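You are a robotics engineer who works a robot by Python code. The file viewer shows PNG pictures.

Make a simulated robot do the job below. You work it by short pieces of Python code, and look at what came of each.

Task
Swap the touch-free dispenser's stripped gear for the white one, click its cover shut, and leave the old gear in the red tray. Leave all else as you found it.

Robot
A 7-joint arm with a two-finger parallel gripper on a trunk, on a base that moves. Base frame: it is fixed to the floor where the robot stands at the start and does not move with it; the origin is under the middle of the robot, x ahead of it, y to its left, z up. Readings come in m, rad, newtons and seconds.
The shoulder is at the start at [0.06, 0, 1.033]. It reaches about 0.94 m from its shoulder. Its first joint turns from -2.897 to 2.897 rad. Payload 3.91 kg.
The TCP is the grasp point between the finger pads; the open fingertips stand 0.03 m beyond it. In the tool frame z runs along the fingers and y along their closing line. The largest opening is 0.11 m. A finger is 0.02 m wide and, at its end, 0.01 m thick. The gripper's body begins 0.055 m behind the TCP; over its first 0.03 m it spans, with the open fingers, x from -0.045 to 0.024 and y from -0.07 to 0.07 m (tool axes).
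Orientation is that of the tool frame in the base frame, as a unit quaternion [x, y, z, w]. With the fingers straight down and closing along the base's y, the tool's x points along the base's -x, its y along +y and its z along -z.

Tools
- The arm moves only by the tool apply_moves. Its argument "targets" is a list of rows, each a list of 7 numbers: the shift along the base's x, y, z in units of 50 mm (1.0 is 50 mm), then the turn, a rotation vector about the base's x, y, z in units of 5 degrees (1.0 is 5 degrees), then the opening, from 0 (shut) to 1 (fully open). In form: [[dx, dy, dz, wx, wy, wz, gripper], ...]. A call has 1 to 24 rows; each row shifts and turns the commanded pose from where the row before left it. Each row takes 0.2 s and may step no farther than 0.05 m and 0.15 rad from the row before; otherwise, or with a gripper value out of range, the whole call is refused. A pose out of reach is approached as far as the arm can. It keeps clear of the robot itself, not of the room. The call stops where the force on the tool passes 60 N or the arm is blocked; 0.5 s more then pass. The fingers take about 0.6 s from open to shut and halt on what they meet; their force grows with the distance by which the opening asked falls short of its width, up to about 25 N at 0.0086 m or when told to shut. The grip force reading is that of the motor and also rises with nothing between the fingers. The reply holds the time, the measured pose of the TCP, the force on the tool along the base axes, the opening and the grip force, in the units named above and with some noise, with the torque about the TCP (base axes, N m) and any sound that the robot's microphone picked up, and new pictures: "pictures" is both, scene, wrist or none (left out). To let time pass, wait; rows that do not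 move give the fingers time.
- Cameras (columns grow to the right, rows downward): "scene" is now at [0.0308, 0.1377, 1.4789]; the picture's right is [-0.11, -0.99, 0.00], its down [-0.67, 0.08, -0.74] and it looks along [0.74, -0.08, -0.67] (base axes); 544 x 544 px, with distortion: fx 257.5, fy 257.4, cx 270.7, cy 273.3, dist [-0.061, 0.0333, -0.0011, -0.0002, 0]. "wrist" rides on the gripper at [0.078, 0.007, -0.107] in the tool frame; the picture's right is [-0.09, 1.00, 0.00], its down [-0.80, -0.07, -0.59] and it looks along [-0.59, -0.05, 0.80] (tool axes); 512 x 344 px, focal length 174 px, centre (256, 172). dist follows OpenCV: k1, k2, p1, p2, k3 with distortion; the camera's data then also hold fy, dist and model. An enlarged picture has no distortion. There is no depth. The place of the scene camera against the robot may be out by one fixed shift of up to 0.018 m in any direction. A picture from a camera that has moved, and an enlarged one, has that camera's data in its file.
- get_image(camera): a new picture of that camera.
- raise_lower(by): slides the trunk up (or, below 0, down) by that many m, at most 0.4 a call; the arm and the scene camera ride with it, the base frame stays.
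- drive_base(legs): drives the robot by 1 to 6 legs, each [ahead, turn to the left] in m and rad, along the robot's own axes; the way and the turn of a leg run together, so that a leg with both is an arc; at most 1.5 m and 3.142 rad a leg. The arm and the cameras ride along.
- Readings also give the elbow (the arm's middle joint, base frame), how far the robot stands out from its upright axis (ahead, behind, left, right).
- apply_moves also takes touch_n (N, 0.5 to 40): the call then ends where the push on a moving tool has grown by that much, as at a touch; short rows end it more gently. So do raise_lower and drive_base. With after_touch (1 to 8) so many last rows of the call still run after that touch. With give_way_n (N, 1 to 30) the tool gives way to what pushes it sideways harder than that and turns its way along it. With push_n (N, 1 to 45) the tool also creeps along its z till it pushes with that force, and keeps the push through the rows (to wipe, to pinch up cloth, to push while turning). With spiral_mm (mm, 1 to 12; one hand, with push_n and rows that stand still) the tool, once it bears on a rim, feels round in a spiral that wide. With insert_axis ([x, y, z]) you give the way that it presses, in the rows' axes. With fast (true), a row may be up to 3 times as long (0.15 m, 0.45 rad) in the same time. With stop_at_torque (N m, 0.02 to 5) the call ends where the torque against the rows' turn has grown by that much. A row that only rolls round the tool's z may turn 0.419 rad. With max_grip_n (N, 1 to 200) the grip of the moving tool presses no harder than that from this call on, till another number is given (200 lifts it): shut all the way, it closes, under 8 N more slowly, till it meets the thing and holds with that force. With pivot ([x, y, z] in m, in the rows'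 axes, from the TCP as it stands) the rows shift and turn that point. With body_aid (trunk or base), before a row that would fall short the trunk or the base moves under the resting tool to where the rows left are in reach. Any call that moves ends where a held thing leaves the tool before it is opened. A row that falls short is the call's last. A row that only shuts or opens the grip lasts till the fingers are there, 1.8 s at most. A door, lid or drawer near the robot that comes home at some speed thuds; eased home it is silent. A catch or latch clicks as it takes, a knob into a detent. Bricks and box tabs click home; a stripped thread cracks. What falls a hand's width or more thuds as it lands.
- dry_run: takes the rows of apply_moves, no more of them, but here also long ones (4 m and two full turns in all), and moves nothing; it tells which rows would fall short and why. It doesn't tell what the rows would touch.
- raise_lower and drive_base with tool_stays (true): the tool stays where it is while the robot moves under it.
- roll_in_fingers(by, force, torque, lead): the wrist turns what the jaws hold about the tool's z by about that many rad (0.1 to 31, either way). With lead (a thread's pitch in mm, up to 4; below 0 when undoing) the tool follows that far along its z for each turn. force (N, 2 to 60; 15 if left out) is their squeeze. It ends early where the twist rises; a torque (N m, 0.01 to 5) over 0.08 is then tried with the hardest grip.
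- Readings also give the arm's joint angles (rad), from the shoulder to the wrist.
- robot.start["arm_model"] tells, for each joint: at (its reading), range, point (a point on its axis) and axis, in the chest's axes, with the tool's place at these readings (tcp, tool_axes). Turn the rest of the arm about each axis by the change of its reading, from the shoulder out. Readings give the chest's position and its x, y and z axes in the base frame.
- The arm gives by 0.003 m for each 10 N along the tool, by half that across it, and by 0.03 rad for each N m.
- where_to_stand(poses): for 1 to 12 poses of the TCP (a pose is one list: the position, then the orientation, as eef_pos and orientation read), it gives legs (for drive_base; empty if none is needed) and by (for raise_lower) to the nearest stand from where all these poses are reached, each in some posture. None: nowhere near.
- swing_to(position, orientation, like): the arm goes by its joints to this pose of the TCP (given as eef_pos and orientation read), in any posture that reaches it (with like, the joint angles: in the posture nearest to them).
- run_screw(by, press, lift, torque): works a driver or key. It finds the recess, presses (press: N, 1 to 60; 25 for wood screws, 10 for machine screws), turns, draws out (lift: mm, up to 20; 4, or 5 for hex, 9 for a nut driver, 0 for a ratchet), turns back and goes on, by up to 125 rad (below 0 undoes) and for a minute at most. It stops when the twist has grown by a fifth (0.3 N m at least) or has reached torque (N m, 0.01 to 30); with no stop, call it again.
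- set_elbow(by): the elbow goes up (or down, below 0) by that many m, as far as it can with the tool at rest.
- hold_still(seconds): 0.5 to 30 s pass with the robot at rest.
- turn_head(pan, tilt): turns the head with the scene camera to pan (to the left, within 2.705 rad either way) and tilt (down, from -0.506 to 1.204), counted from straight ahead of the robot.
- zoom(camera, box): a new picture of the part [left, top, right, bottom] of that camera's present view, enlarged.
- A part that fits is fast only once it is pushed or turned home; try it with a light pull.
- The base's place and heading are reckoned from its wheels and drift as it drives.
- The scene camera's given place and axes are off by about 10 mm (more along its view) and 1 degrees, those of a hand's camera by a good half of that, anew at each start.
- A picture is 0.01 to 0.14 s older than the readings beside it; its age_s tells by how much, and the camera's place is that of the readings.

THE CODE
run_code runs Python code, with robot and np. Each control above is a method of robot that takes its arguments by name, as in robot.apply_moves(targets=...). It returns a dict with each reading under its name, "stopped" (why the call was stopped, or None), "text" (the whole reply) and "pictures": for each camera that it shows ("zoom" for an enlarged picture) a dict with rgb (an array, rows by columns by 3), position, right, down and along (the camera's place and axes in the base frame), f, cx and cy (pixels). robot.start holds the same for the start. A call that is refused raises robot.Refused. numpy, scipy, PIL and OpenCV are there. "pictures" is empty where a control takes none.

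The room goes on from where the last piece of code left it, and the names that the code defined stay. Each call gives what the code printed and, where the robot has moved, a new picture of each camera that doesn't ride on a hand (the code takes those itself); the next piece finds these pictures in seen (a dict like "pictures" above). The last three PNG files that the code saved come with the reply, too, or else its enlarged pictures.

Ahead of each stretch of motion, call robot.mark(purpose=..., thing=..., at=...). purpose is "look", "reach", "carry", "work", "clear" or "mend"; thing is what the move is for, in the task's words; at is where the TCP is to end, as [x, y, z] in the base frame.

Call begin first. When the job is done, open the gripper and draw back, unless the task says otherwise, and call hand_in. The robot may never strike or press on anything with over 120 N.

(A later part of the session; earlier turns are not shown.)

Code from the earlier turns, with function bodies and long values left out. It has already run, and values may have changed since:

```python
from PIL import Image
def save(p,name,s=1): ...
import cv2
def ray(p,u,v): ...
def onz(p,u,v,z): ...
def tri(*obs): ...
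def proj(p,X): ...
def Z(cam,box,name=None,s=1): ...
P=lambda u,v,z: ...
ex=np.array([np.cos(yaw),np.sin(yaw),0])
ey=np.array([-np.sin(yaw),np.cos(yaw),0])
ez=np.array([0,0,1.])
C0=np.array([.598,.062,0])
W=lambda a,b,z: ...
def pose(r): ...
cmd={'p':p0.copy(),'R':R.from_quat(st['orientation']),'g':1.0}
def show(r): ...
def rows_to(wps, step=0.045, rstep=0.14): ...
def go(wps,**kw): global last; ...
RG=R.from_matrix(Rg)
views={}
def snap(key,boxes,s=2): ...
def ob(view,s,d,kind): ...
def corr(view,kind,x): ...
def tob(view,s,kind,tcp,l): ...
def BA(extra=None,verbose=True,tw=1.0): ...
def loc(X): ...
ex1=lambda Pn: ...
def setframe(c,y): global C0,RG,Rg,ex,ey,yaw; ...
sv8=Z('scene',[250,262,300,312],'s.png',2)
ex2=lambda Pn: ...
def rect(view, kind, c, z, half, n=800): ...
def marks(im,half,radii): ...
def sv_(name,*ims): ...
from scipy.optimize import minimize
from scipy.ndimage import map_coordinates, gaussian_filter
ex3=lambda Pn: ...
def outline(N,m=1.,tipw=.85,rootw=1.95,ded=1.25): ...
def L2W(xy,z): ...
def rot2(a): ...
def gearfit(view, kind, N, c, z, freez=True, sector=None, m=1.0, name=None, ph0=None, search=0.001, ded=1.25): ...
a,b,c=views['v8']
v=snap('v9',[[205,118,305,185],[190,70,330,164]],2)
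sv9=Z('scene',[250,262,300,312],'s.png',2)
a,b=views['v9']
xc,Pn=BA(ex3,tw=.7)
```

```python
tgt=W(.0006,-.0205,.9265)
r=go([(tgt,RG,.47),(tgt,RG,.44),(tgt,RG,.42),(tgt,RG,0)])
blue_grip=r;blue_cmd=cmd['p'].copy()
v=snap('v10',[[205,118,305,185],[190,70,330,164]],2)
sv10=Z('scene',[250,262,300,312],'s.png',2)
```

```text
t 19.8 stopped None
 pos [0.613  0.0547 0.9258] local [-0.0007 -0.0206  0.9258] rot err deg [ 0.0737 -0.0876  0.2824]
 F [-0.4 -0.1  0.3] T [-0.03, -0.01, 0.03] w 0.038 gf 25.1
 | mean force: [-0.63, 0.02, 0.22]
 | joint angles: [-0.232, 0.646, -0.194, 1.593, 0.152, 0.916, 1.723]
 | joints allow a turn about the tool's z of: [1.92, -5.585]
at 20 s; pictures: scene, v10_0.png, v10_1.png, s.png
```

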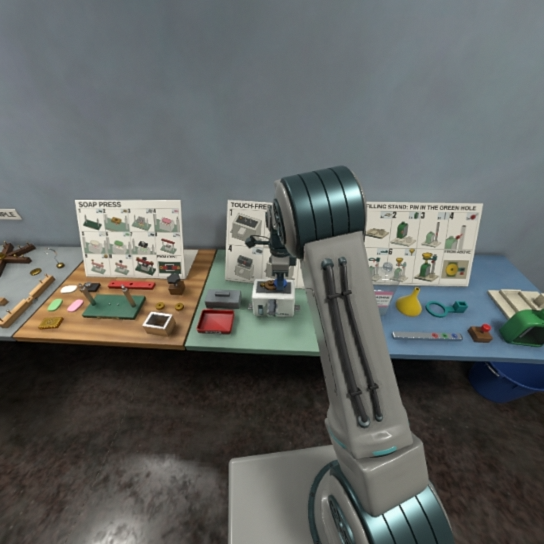

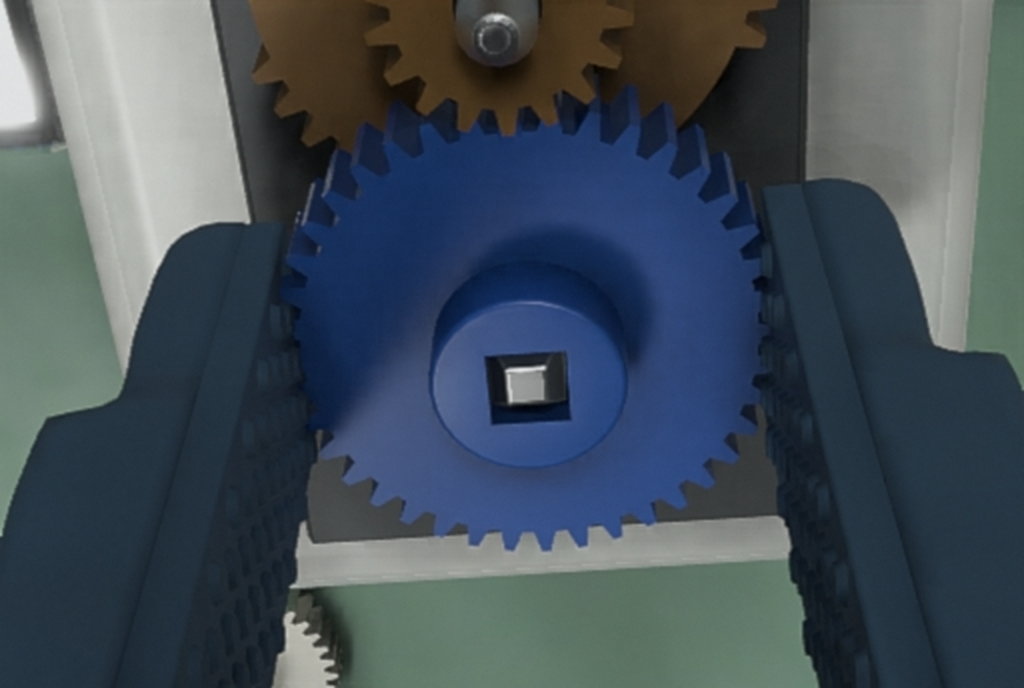

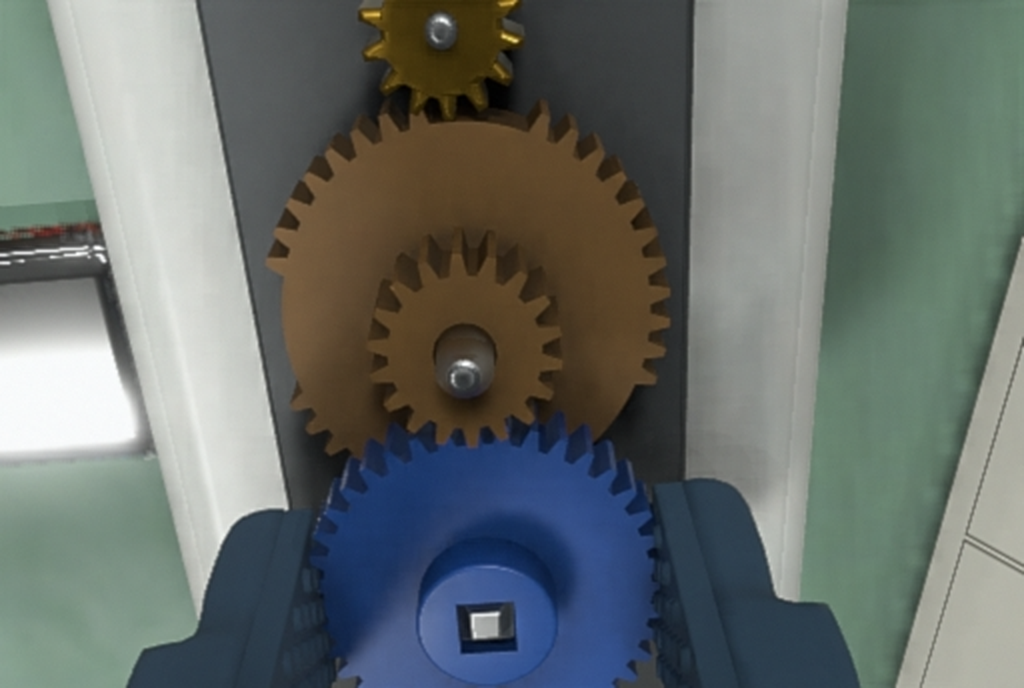

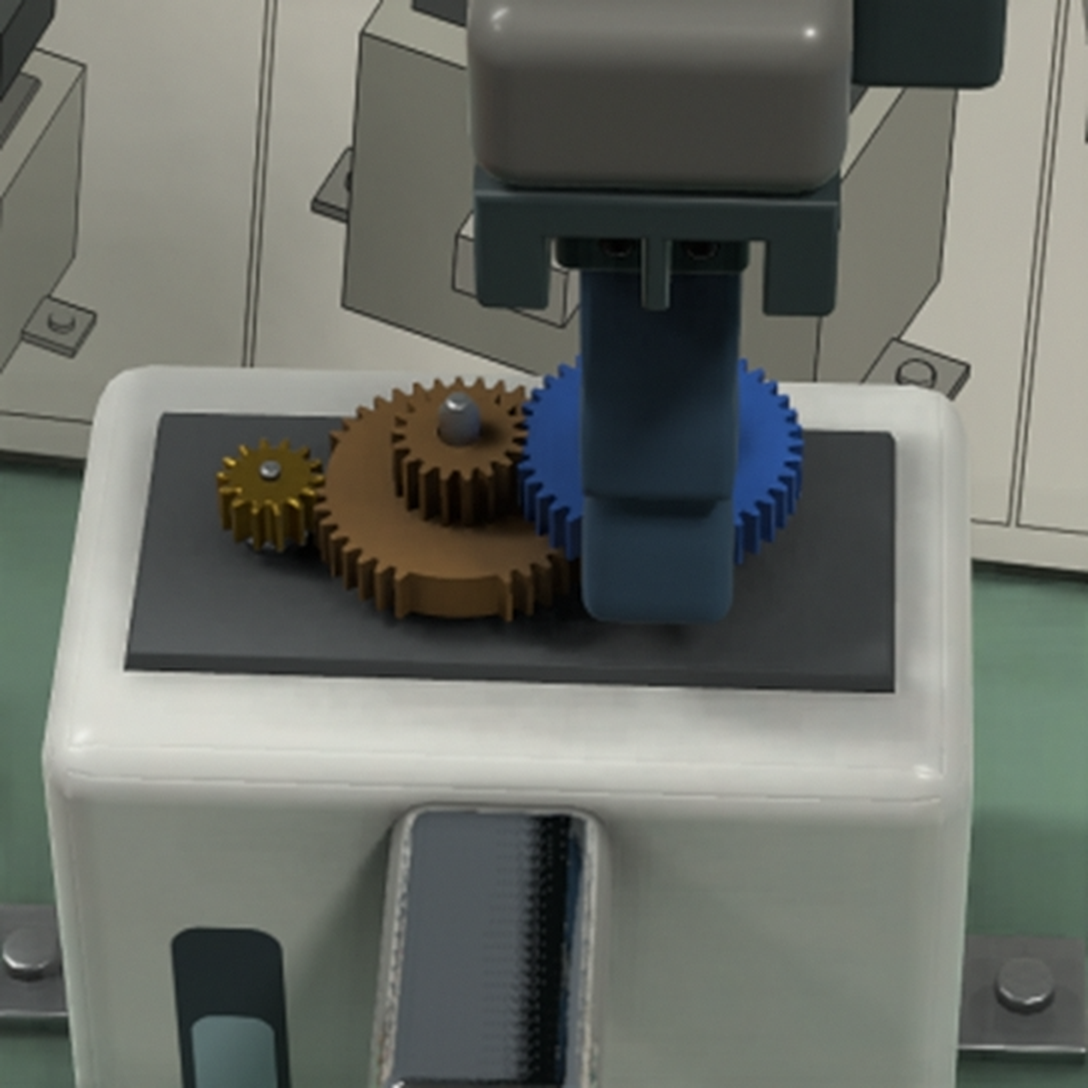

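```python
q=corr(seen['scene'],'s',xc)
print('bottle',loc(onz(q,360,308,.78)),loc(onz(q,386,314,.78)))
robot.mark(purpose='carry',thing='blue gear',at=list(W(-.085,-.215,.81)))
r=go([(cmd['p']+[0,0,.024],RG,0,.006)],touch_n=15)
v=snap('v11',[[205,118,305,185],[190,70,330,164]],2)
sv11=Z('scene',[250,262,300,312],'s.png',2)
```

```text
bottle [ 0.0073 -0.2988  0.78  ] [-0.0163 -0.3827  0.78  ]
t 21.2 stopped None
 pos [0.6151 0.0541 0.9496] local [ 0.0015 -0.0209  0.9496] rot err deg [ 0.1476 -0.1754  0.1948]
 F [ 0.2 -0.8 -0.6] T [-0.01, -0.02, -0.01] w 0.038 gf 25.6
 | joint angles: [-0.236, 0.614, -0.201, 1.573, 0.145, 0.967, 1.728]
 | joints allow a turn about the tool's z of: [1.92, -5.585]
at 21 s; pictures: scene, v11_0.png, v11_1.png, s.png
```

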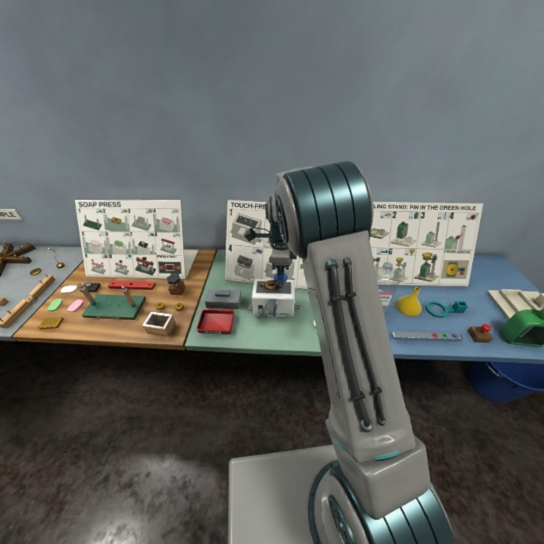

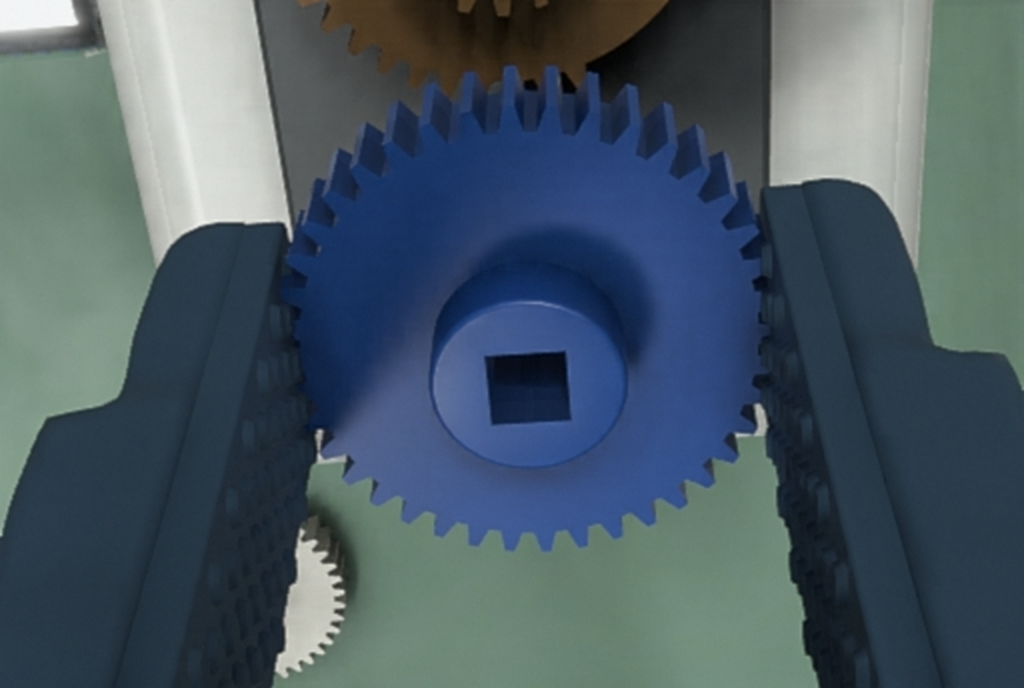

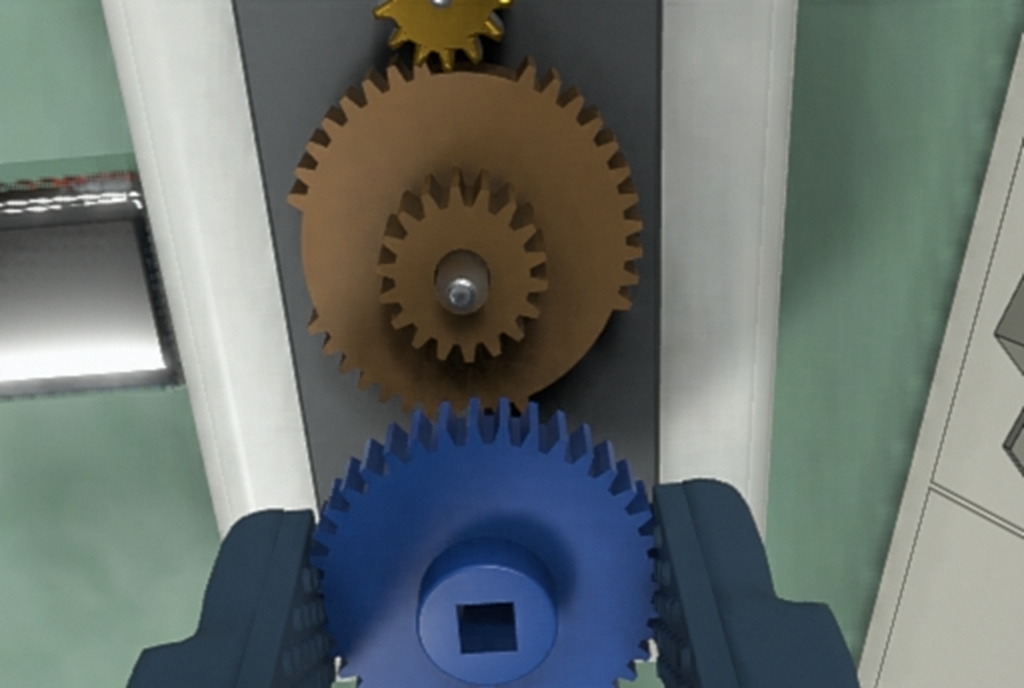

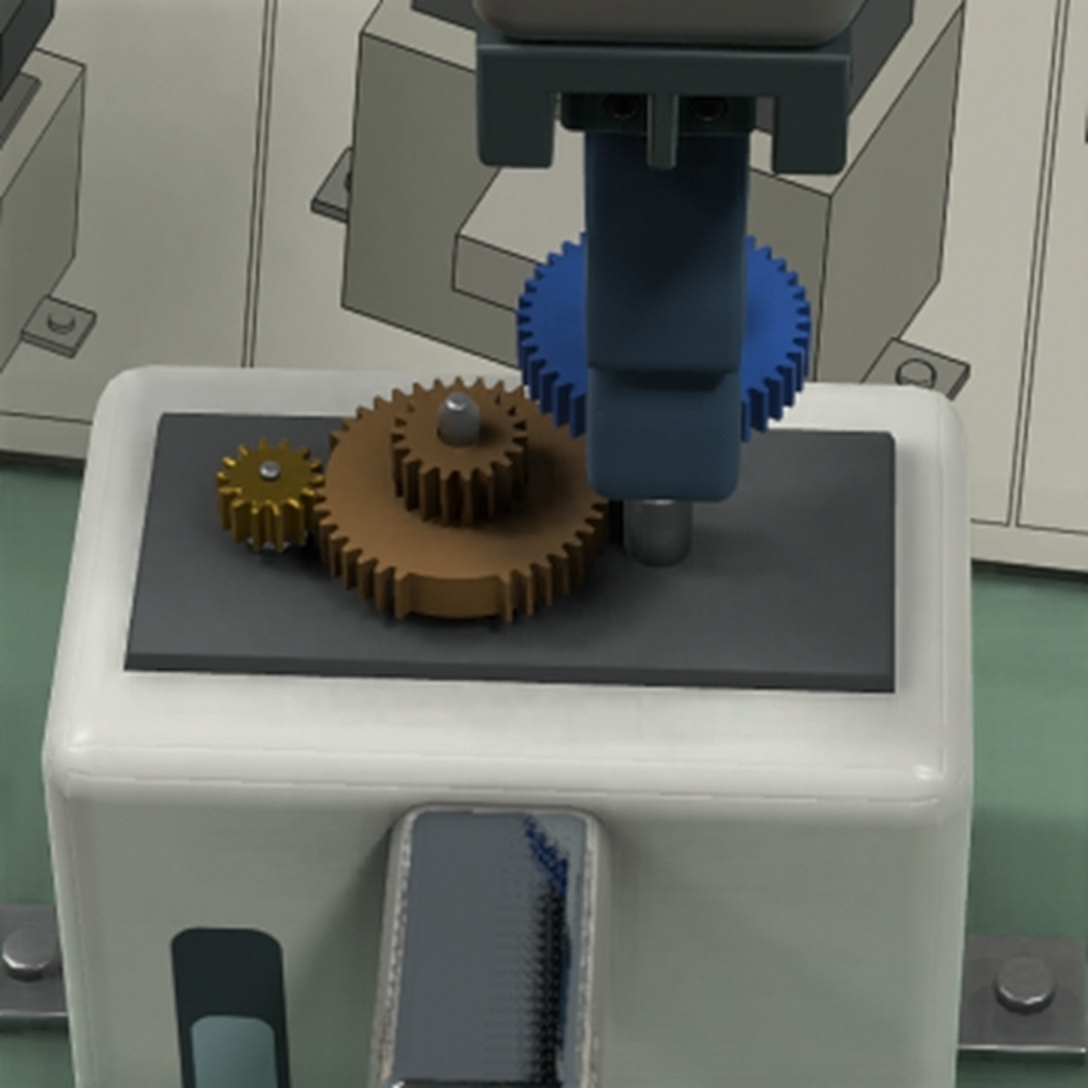

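```python
robot.mark(purpose='carry',thing='blue gear',at=list(W(-.095,-.208,.81)))
r=go([(W(-.015,-.05,.955),RG,0),(W(-.06,-.135,.94),RG,0),(W(-.095,-.208,.87),RG,0),(W(-.095,-.208,.824),RG,0)])
r=go([(W(-.095,-.208,.802),RG,0,.004)],touch_n=3)
blue_down=r
v=snap('v12',[[205,118,305,185],[190,50,330,144]],2)
```

```text
t 23.5 stopped None
 pos [ 0.4897 -0.1146  0.8248] local [-0.0932 -0.2085  0.8248] rot err deg [ 0.0738 -0.0877  0.1948]
 F [ 0.3 -0.2  0. ] T [-0.03, 0.0, 0.02] w 0.038 gf 25.5
 | joint angles: [0.124, 0.614, -0.169, 2.054, 0.218, 0.489, 1.285]
 | joints allow a turn about the tool's z of: [2.443, -5.411]
t 25.1 stopped stopped in row 5: the force on the tool changed by as much as was asked; the commanded pose now lies on the row's line, as far along as the tool got
 pos [ 0.4865 -0.1135  0.8104] local [-0.0965 -0.208   0.8104] rot err deg [ 0.1615 -0.0139  0.1948]
 F [ 1.6 -0.1  0.4] T [-0.03, 0.03, -0.01] w 0.038 gf 24.9
 | joint angles: [0.131, 0.646, -0.159, 2.056, 0.229, 0.456, 1.274]
 | joints allow a turn about the tool's z of: [2.443, -5.411]
 | stopped in row 5: the force on the tool changed by as much as was asked; the commanded pose now lies on the row's line, as far along as the tool got
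at 25 s; pictures: scene, v12_0.png, v12_1.png
```

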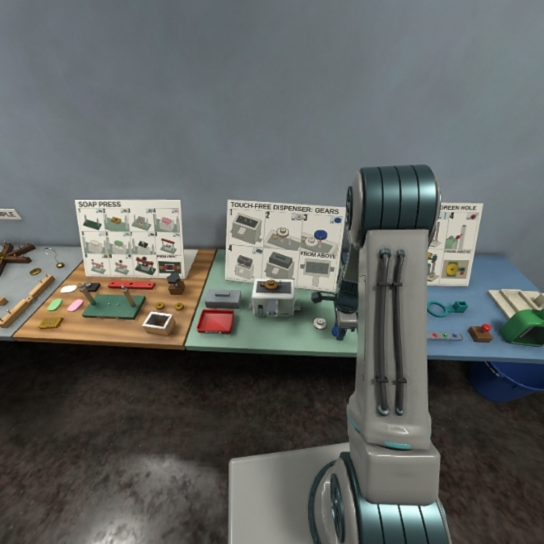

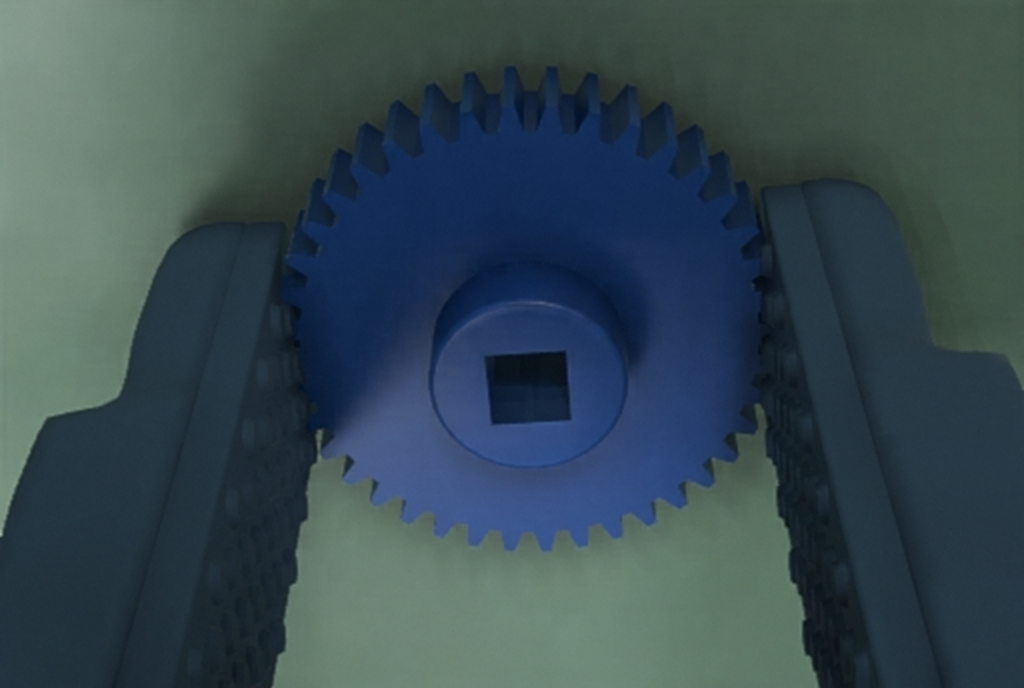

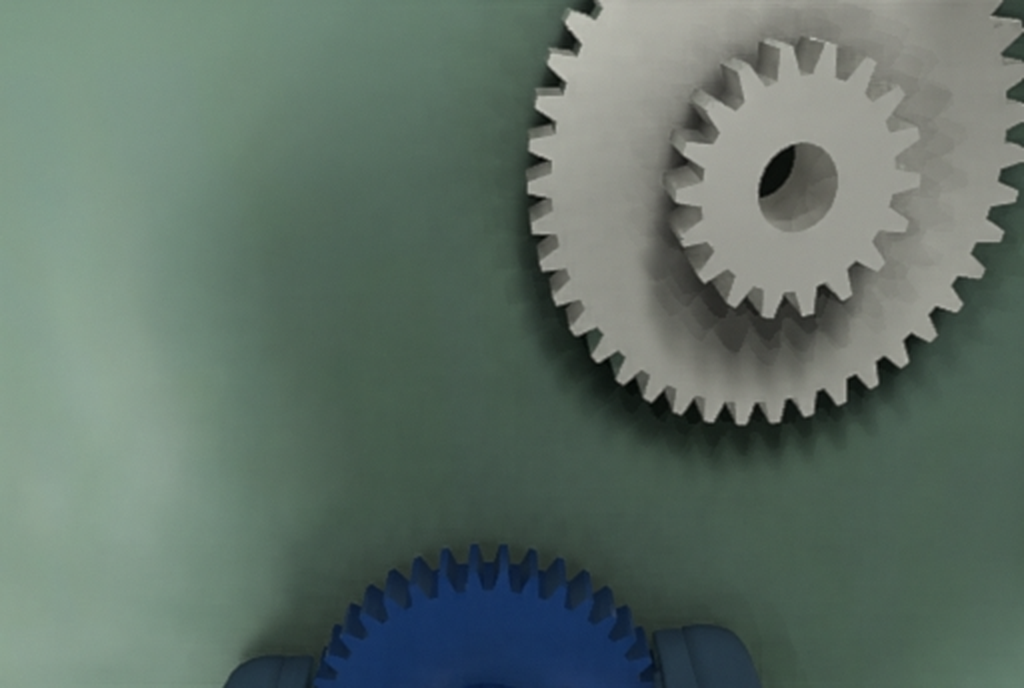

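```python
robot.mark(purpose='clear',thing='blue gear',at=list(W(-.095,-.208,.86)))
r=go([(cmd['p'],RG,.52)])
blue_rel_cmd=cmd['p'].copy()
v=snap('v13',[[205,118,305,185],[240,15,370,102]],2)
robot.mark(purpose='reach',thing='stripped gear',at=list(W(0,.0075,.917)))
r=go([(W(-.095,-.208,.85),RG,.52),(W(-.07,-.16,.935),RG,.53),(W(-.025,-.06,.968),RG,.54),(W(0,.0075,.96),RG,.54),(W(0,.0075,.935),RG,.54)])
r=go([(W(0,.0075,.917),RG,.53,.006)],touch_n=3)
v=snap('v14',[[205,118,305,185],[160,70,360,204]],2)
sv14=Z('scene',[250,262,300,312],'s.png',2)
```

```text
t 25.6 stopped None
 pos [ 0.4865 -0.1135  0.8103] local [-0.0965 -0.208   0.8103] rot err deg [ 0.0738 -0.0877  0.0334]
 F [-0.5  0.3  0. ] T [-0.03, 0.01, 0.0] w 0.0569 gf 0.2
 | mean force: [0.43, 0.11, 0.5]
 | joint angles: [0.131, 0.646, -0.161, 2.056, 0.229, 0.456, 1.274]
 | joints allow a turn about the tool's z of: [2.443, -5.411]
t 28.2 stopped None
 pos [0.6201 0.0831 0.9339] local [0.0015 0.0086 0.9339] rot err deg [0.     0.     0.1948]
 F [-0.4  0.1 -0.6] T [-0.01, -0.03, 0.02] w 0.0594 gf 0.1
 | joint angles: [-0.288, 0.658, -0.208, 1.545, 0.155, 0.955, 1.772]
 | joints allow a turn about the tool's z of: [1.745, -5.585]
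t 29.3 stopped None
 pos [0.6196 0.0813 0.9166] local [0.0013 0.0067 0.9166] rot err deg [ 0.0738 -0.0877  0.1948]
 F [-0.8 -0.3  0.2] T [0.01, 0.0, 0.01] w 0.0594 gf 0.0
 | joint angles: [-0.284, 0.679, -0.204, 1.562, 0.162, 0.916, 1.765]
 | joints allow a turn about the tool's z of: [1.745, -5.585]
at 29 s; pictures: scene, v14_0.png, v14_1.png, s.png
```

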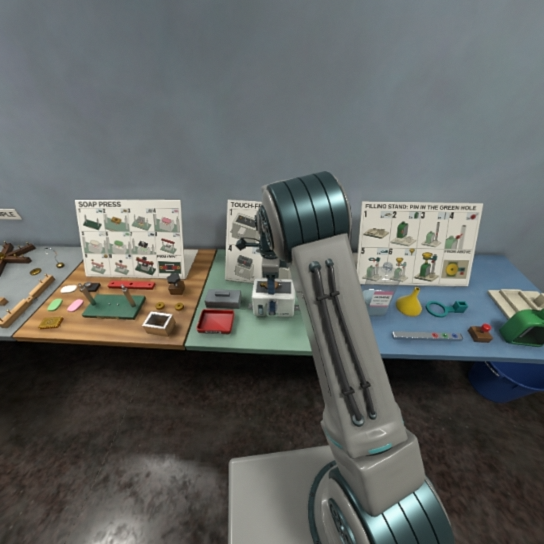

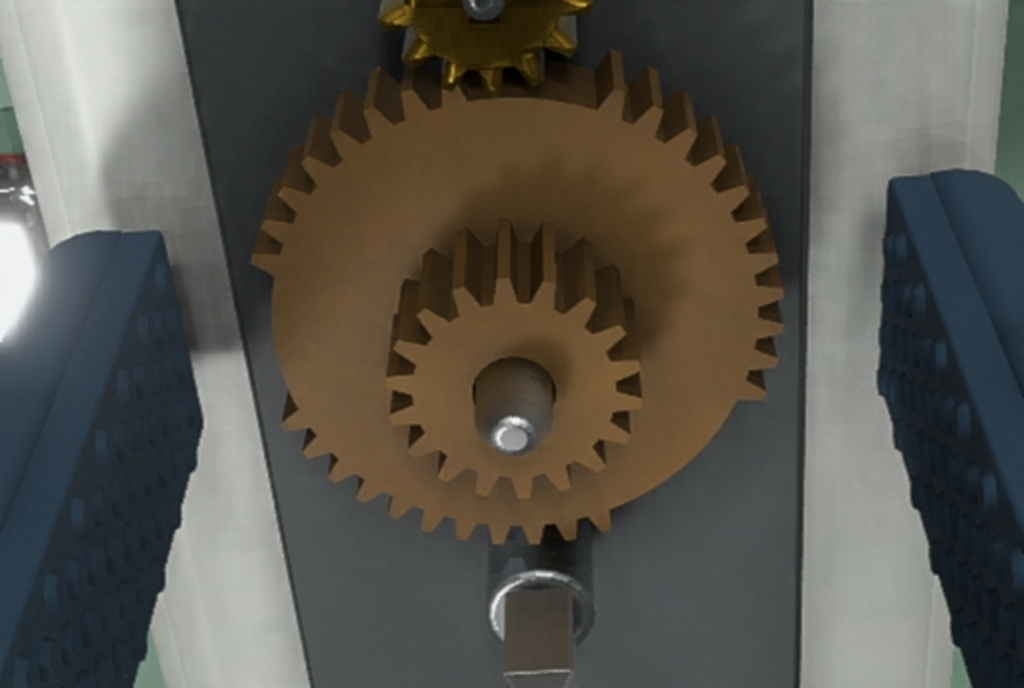

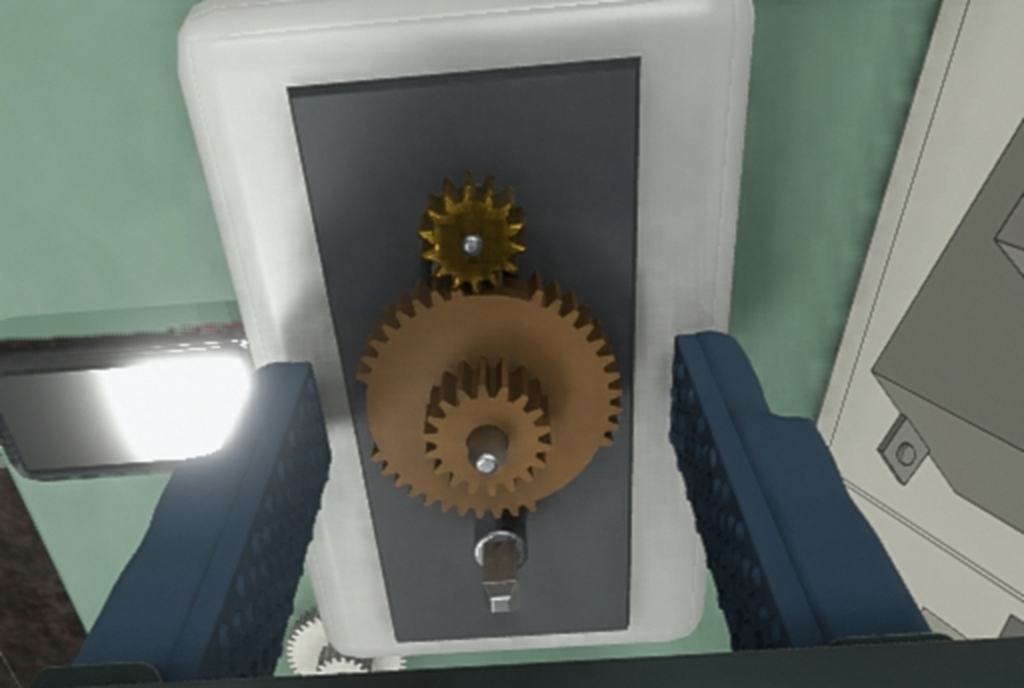

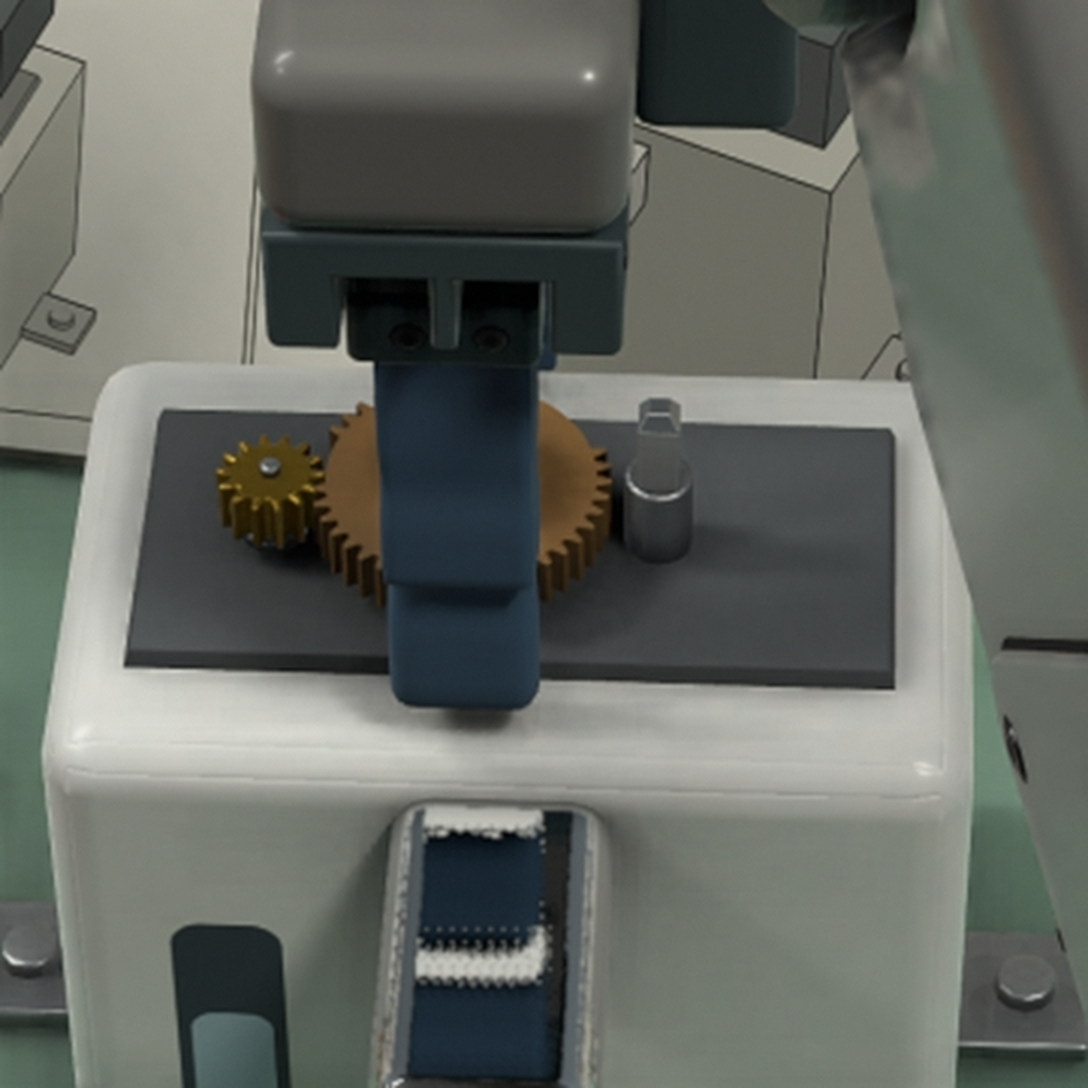

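```python
tgt=W(-.0008,.0085,.9168)
r=go([(tgt,RG,.47),(tgt,RG,.44),(tgt,RG,0)])
old_grip=r;old_cmd=cmd['p'].copy()
v=snap('v15',[[205,118,305,185],[160,70,360,204],[205,85,305,152]],2)
sv15=Z('scene',[250,262,300,312])
```

```text
t 30.5 stopped None
 pos [0.6194 0.0824 0.9154] local [0.0009 0.0078 0.9154] rot err deg [0.     0.     0.1948]
 F [0.4 0.6 0.4] T [-0.01, -0.02, -0.02] w 0.0403 gf 25.0
 | mean force: [-0.25, -0.08, 0.23]
 | joint angles: [-0.284, 0.679, -0.204, 1.564, 0.162, 0.916, 1.766]
 | joints allow a turn about the tool's z of: [1.745, -5.585]
at 31 s; pictures: scene, v15_0.png, v15_1.png, v15_2.png
```

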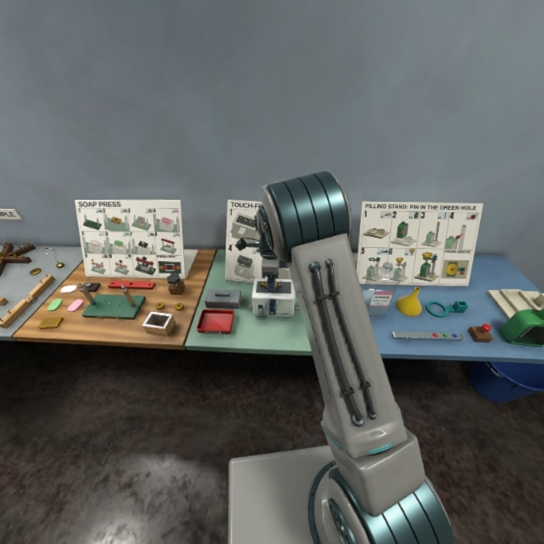

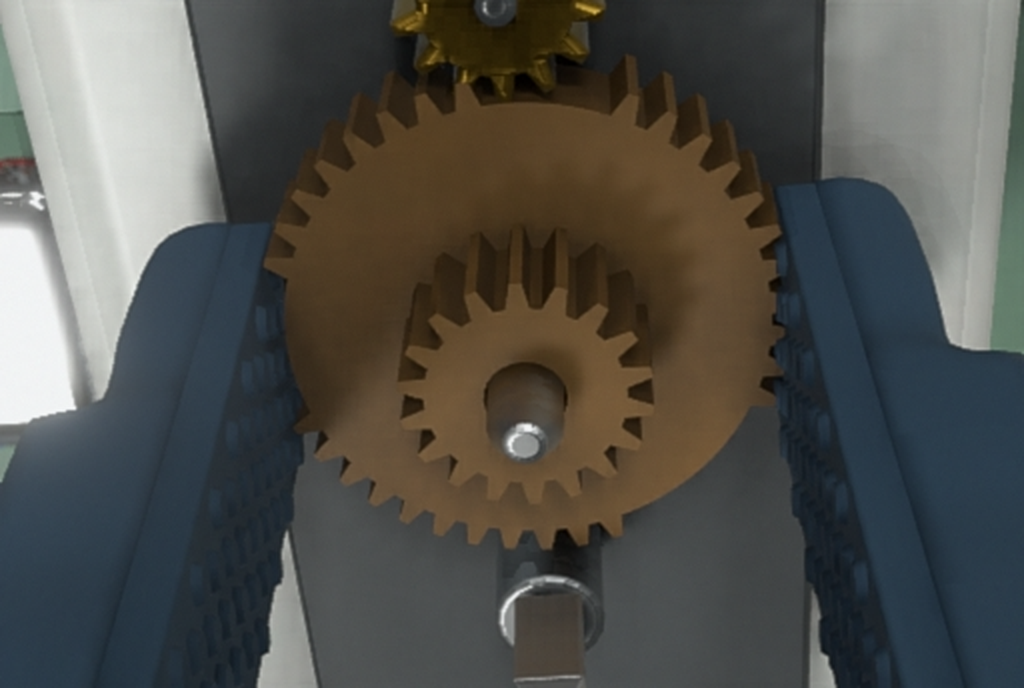

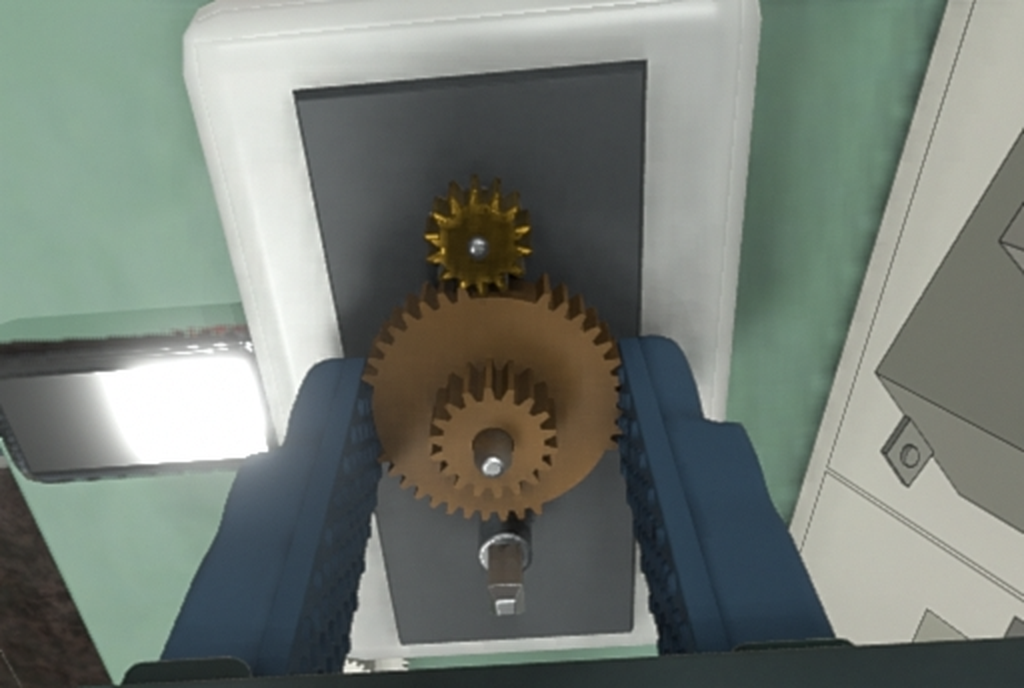

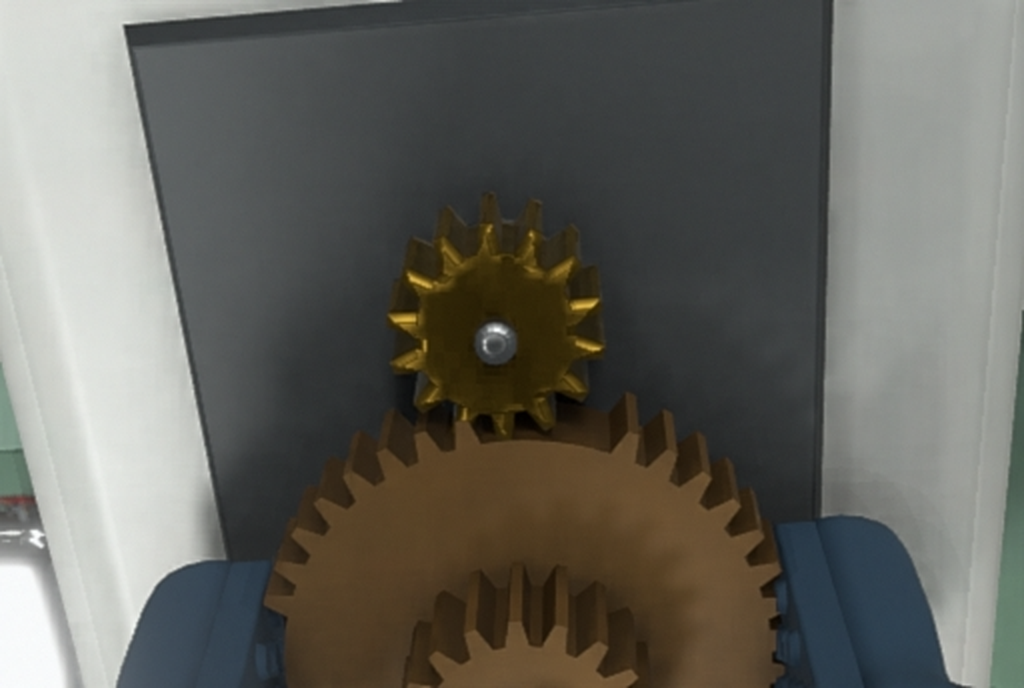

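```python
robot.mark(purpose='carry',thing='stripped gear',at=list(W(-.078,.187,.814)))
r=go([(cmd['p']+[0,0,.034],RG,0,.007)],touch_n=15)
old_hover=r;old_hover_cmd=cmd['p'].copy()
v=snap('v16',[[205,118,305,185],[160,50,360,184],[205,60,305,127]],2)
sv16=Z('scene',[250,262,300,312])
st_=Z('scene',[190,285,250,345],'s.png',2)
```

```text
t 32.3 stopped None
 pos [0.619  0.0832 0.9505] local [0.0004 0.0085 0.9505] rot err deg [0.     0.     0.1948]
 F [0.4 0.  0.2] T [-0.02, -0.01, 0.04] w 0.0403 gf 25.1
 | joint angles: [-0.293, 0.634, -0.215, 1.534, 0.152, 0.99, 1.775]
 | joints allow a turn about the tool's z of: [1.745, -5.585]
at 32 s; pictures: scene, v16_1.png, v16_2.png, s.png
```

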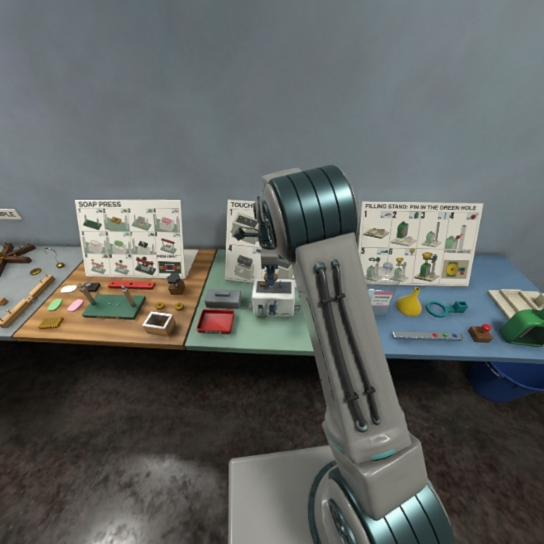

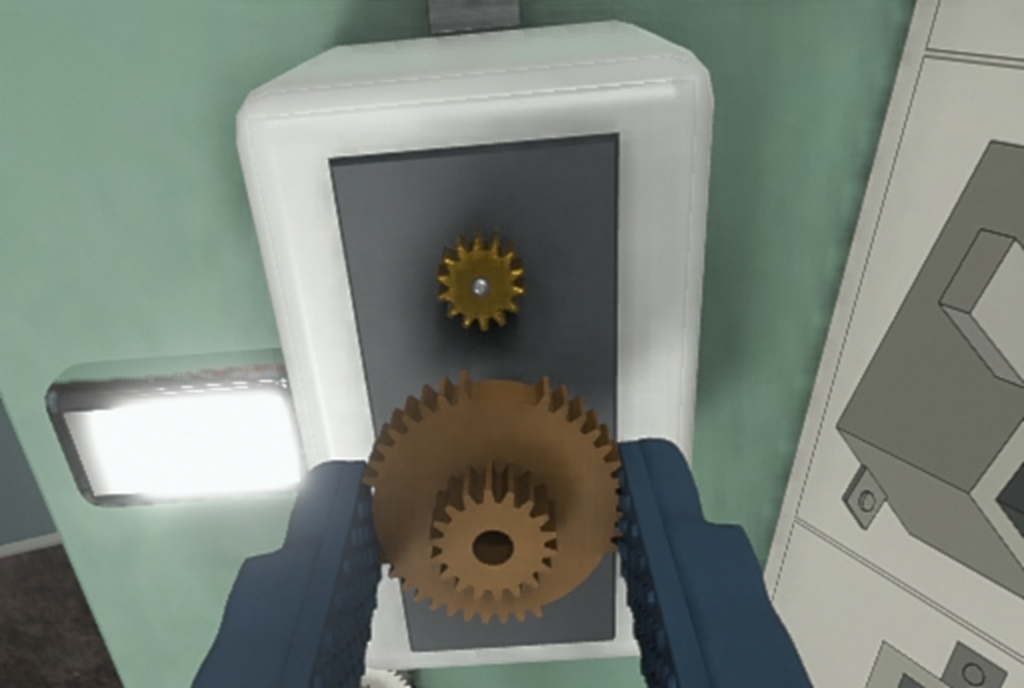

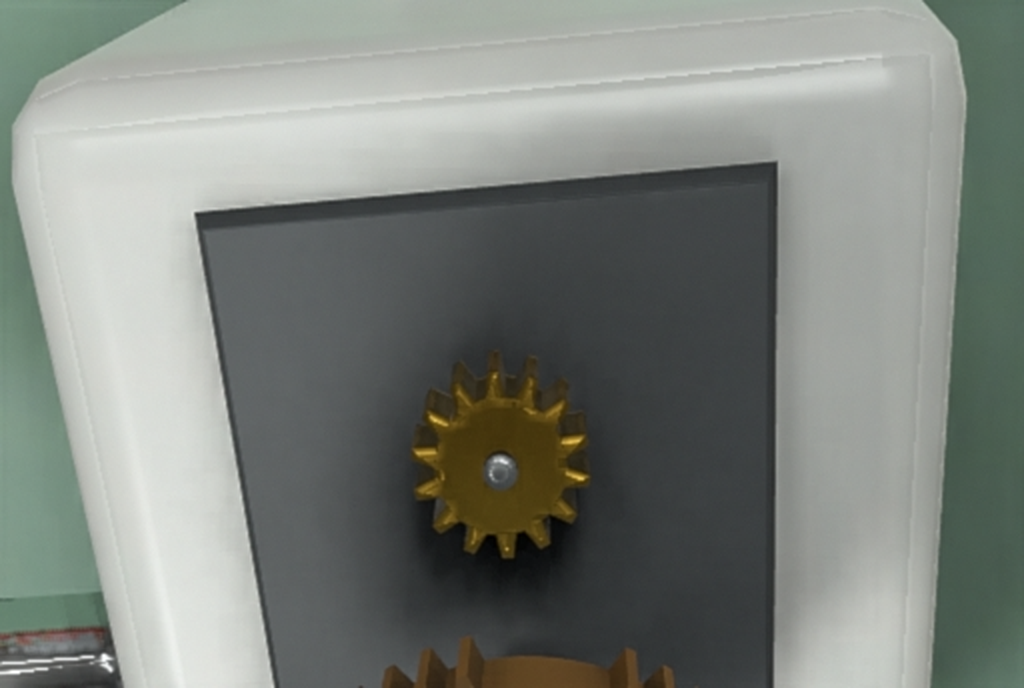

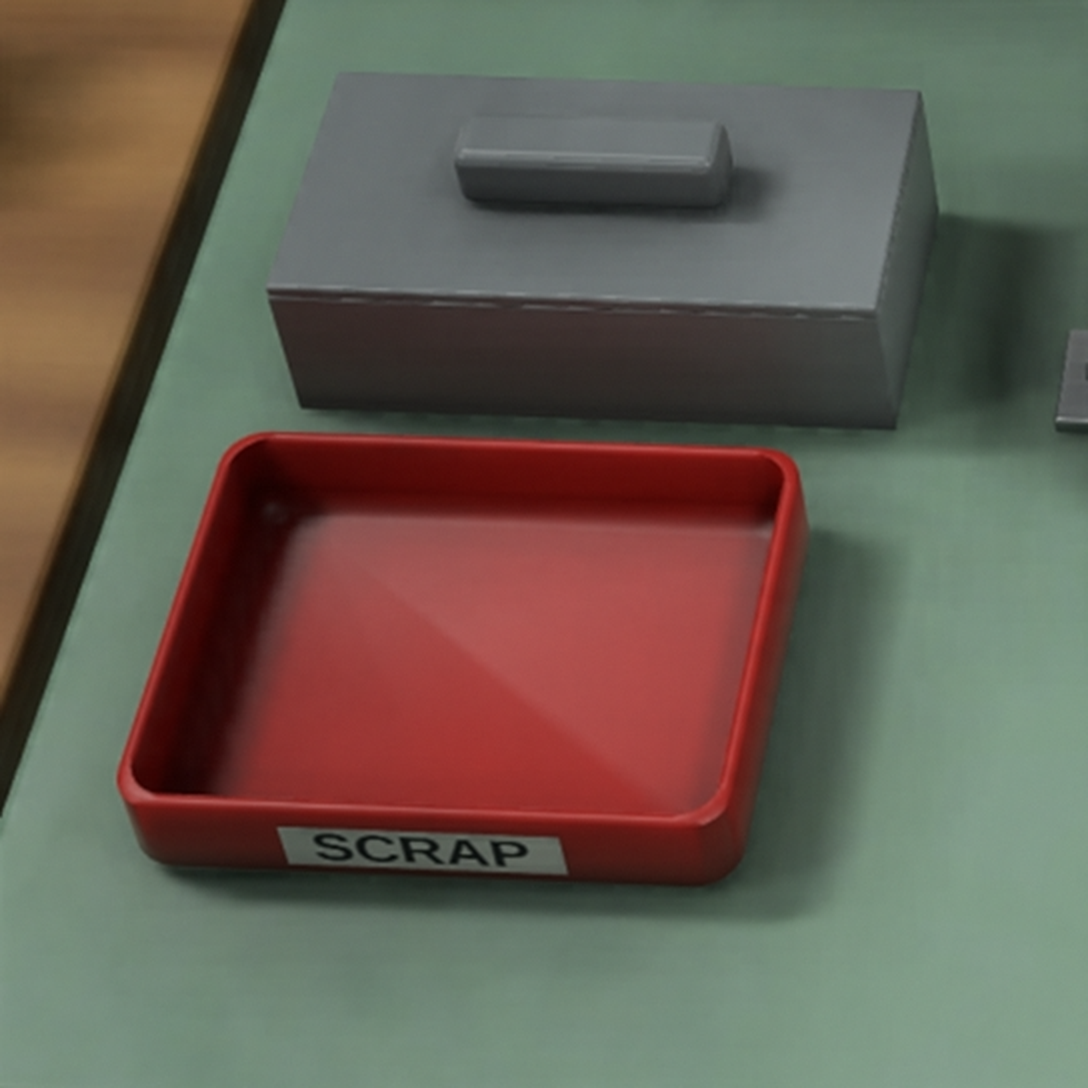

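```python
q=corr(st_,'s',xc)
for n,(u,v_) in dict(BL=(238,438),BR=(790,456),FR=(717,815),FL=(124,792)).items(): print(n,loc(onz(q,u/2,v_/2,.802)))
cs=[loc(onz(q,u/2,v_/2,.8163)) for u,v_ in((338,72),(920,91),(876,311),(268,289))];print(np.array(cs),np.mean(cs,0))
a=views['v13'][1];save(a,'a.png',2)
for N in (42,): g1=gearfit(a,'w',N,(-.068,-.1525),.788,search=.003,name='b.png')
g2=gearfit(a,'w',18,(-.068,-.1525),.799,search=.003,name='c.png')
```

```text
BL [-0.0388  0.2413  0.802 ]
BR [-0.0387  0.1357  0.802 ]
FR [-0.1188  0.1353  0.802 ]
FL [-0.1186  0.2413  0.802 ]
[[ 0.0432  0.2391  0.8163]
 [ 0.0425  0.1214  0.8163]
 [-0.0147  0.1215  0.8163]
 [-0.014   0.2389  0.8163]] [0.0143 0.1803 0.8163]
N=42 score 10.35 centre -66.27,-149.77 z 790.52 phase -1.05
N=18 score 9.38 centre -66.39,-149.70 z 801.18 phase -1.11
at 32 s; pictures: a.png, b.png, c.png
```

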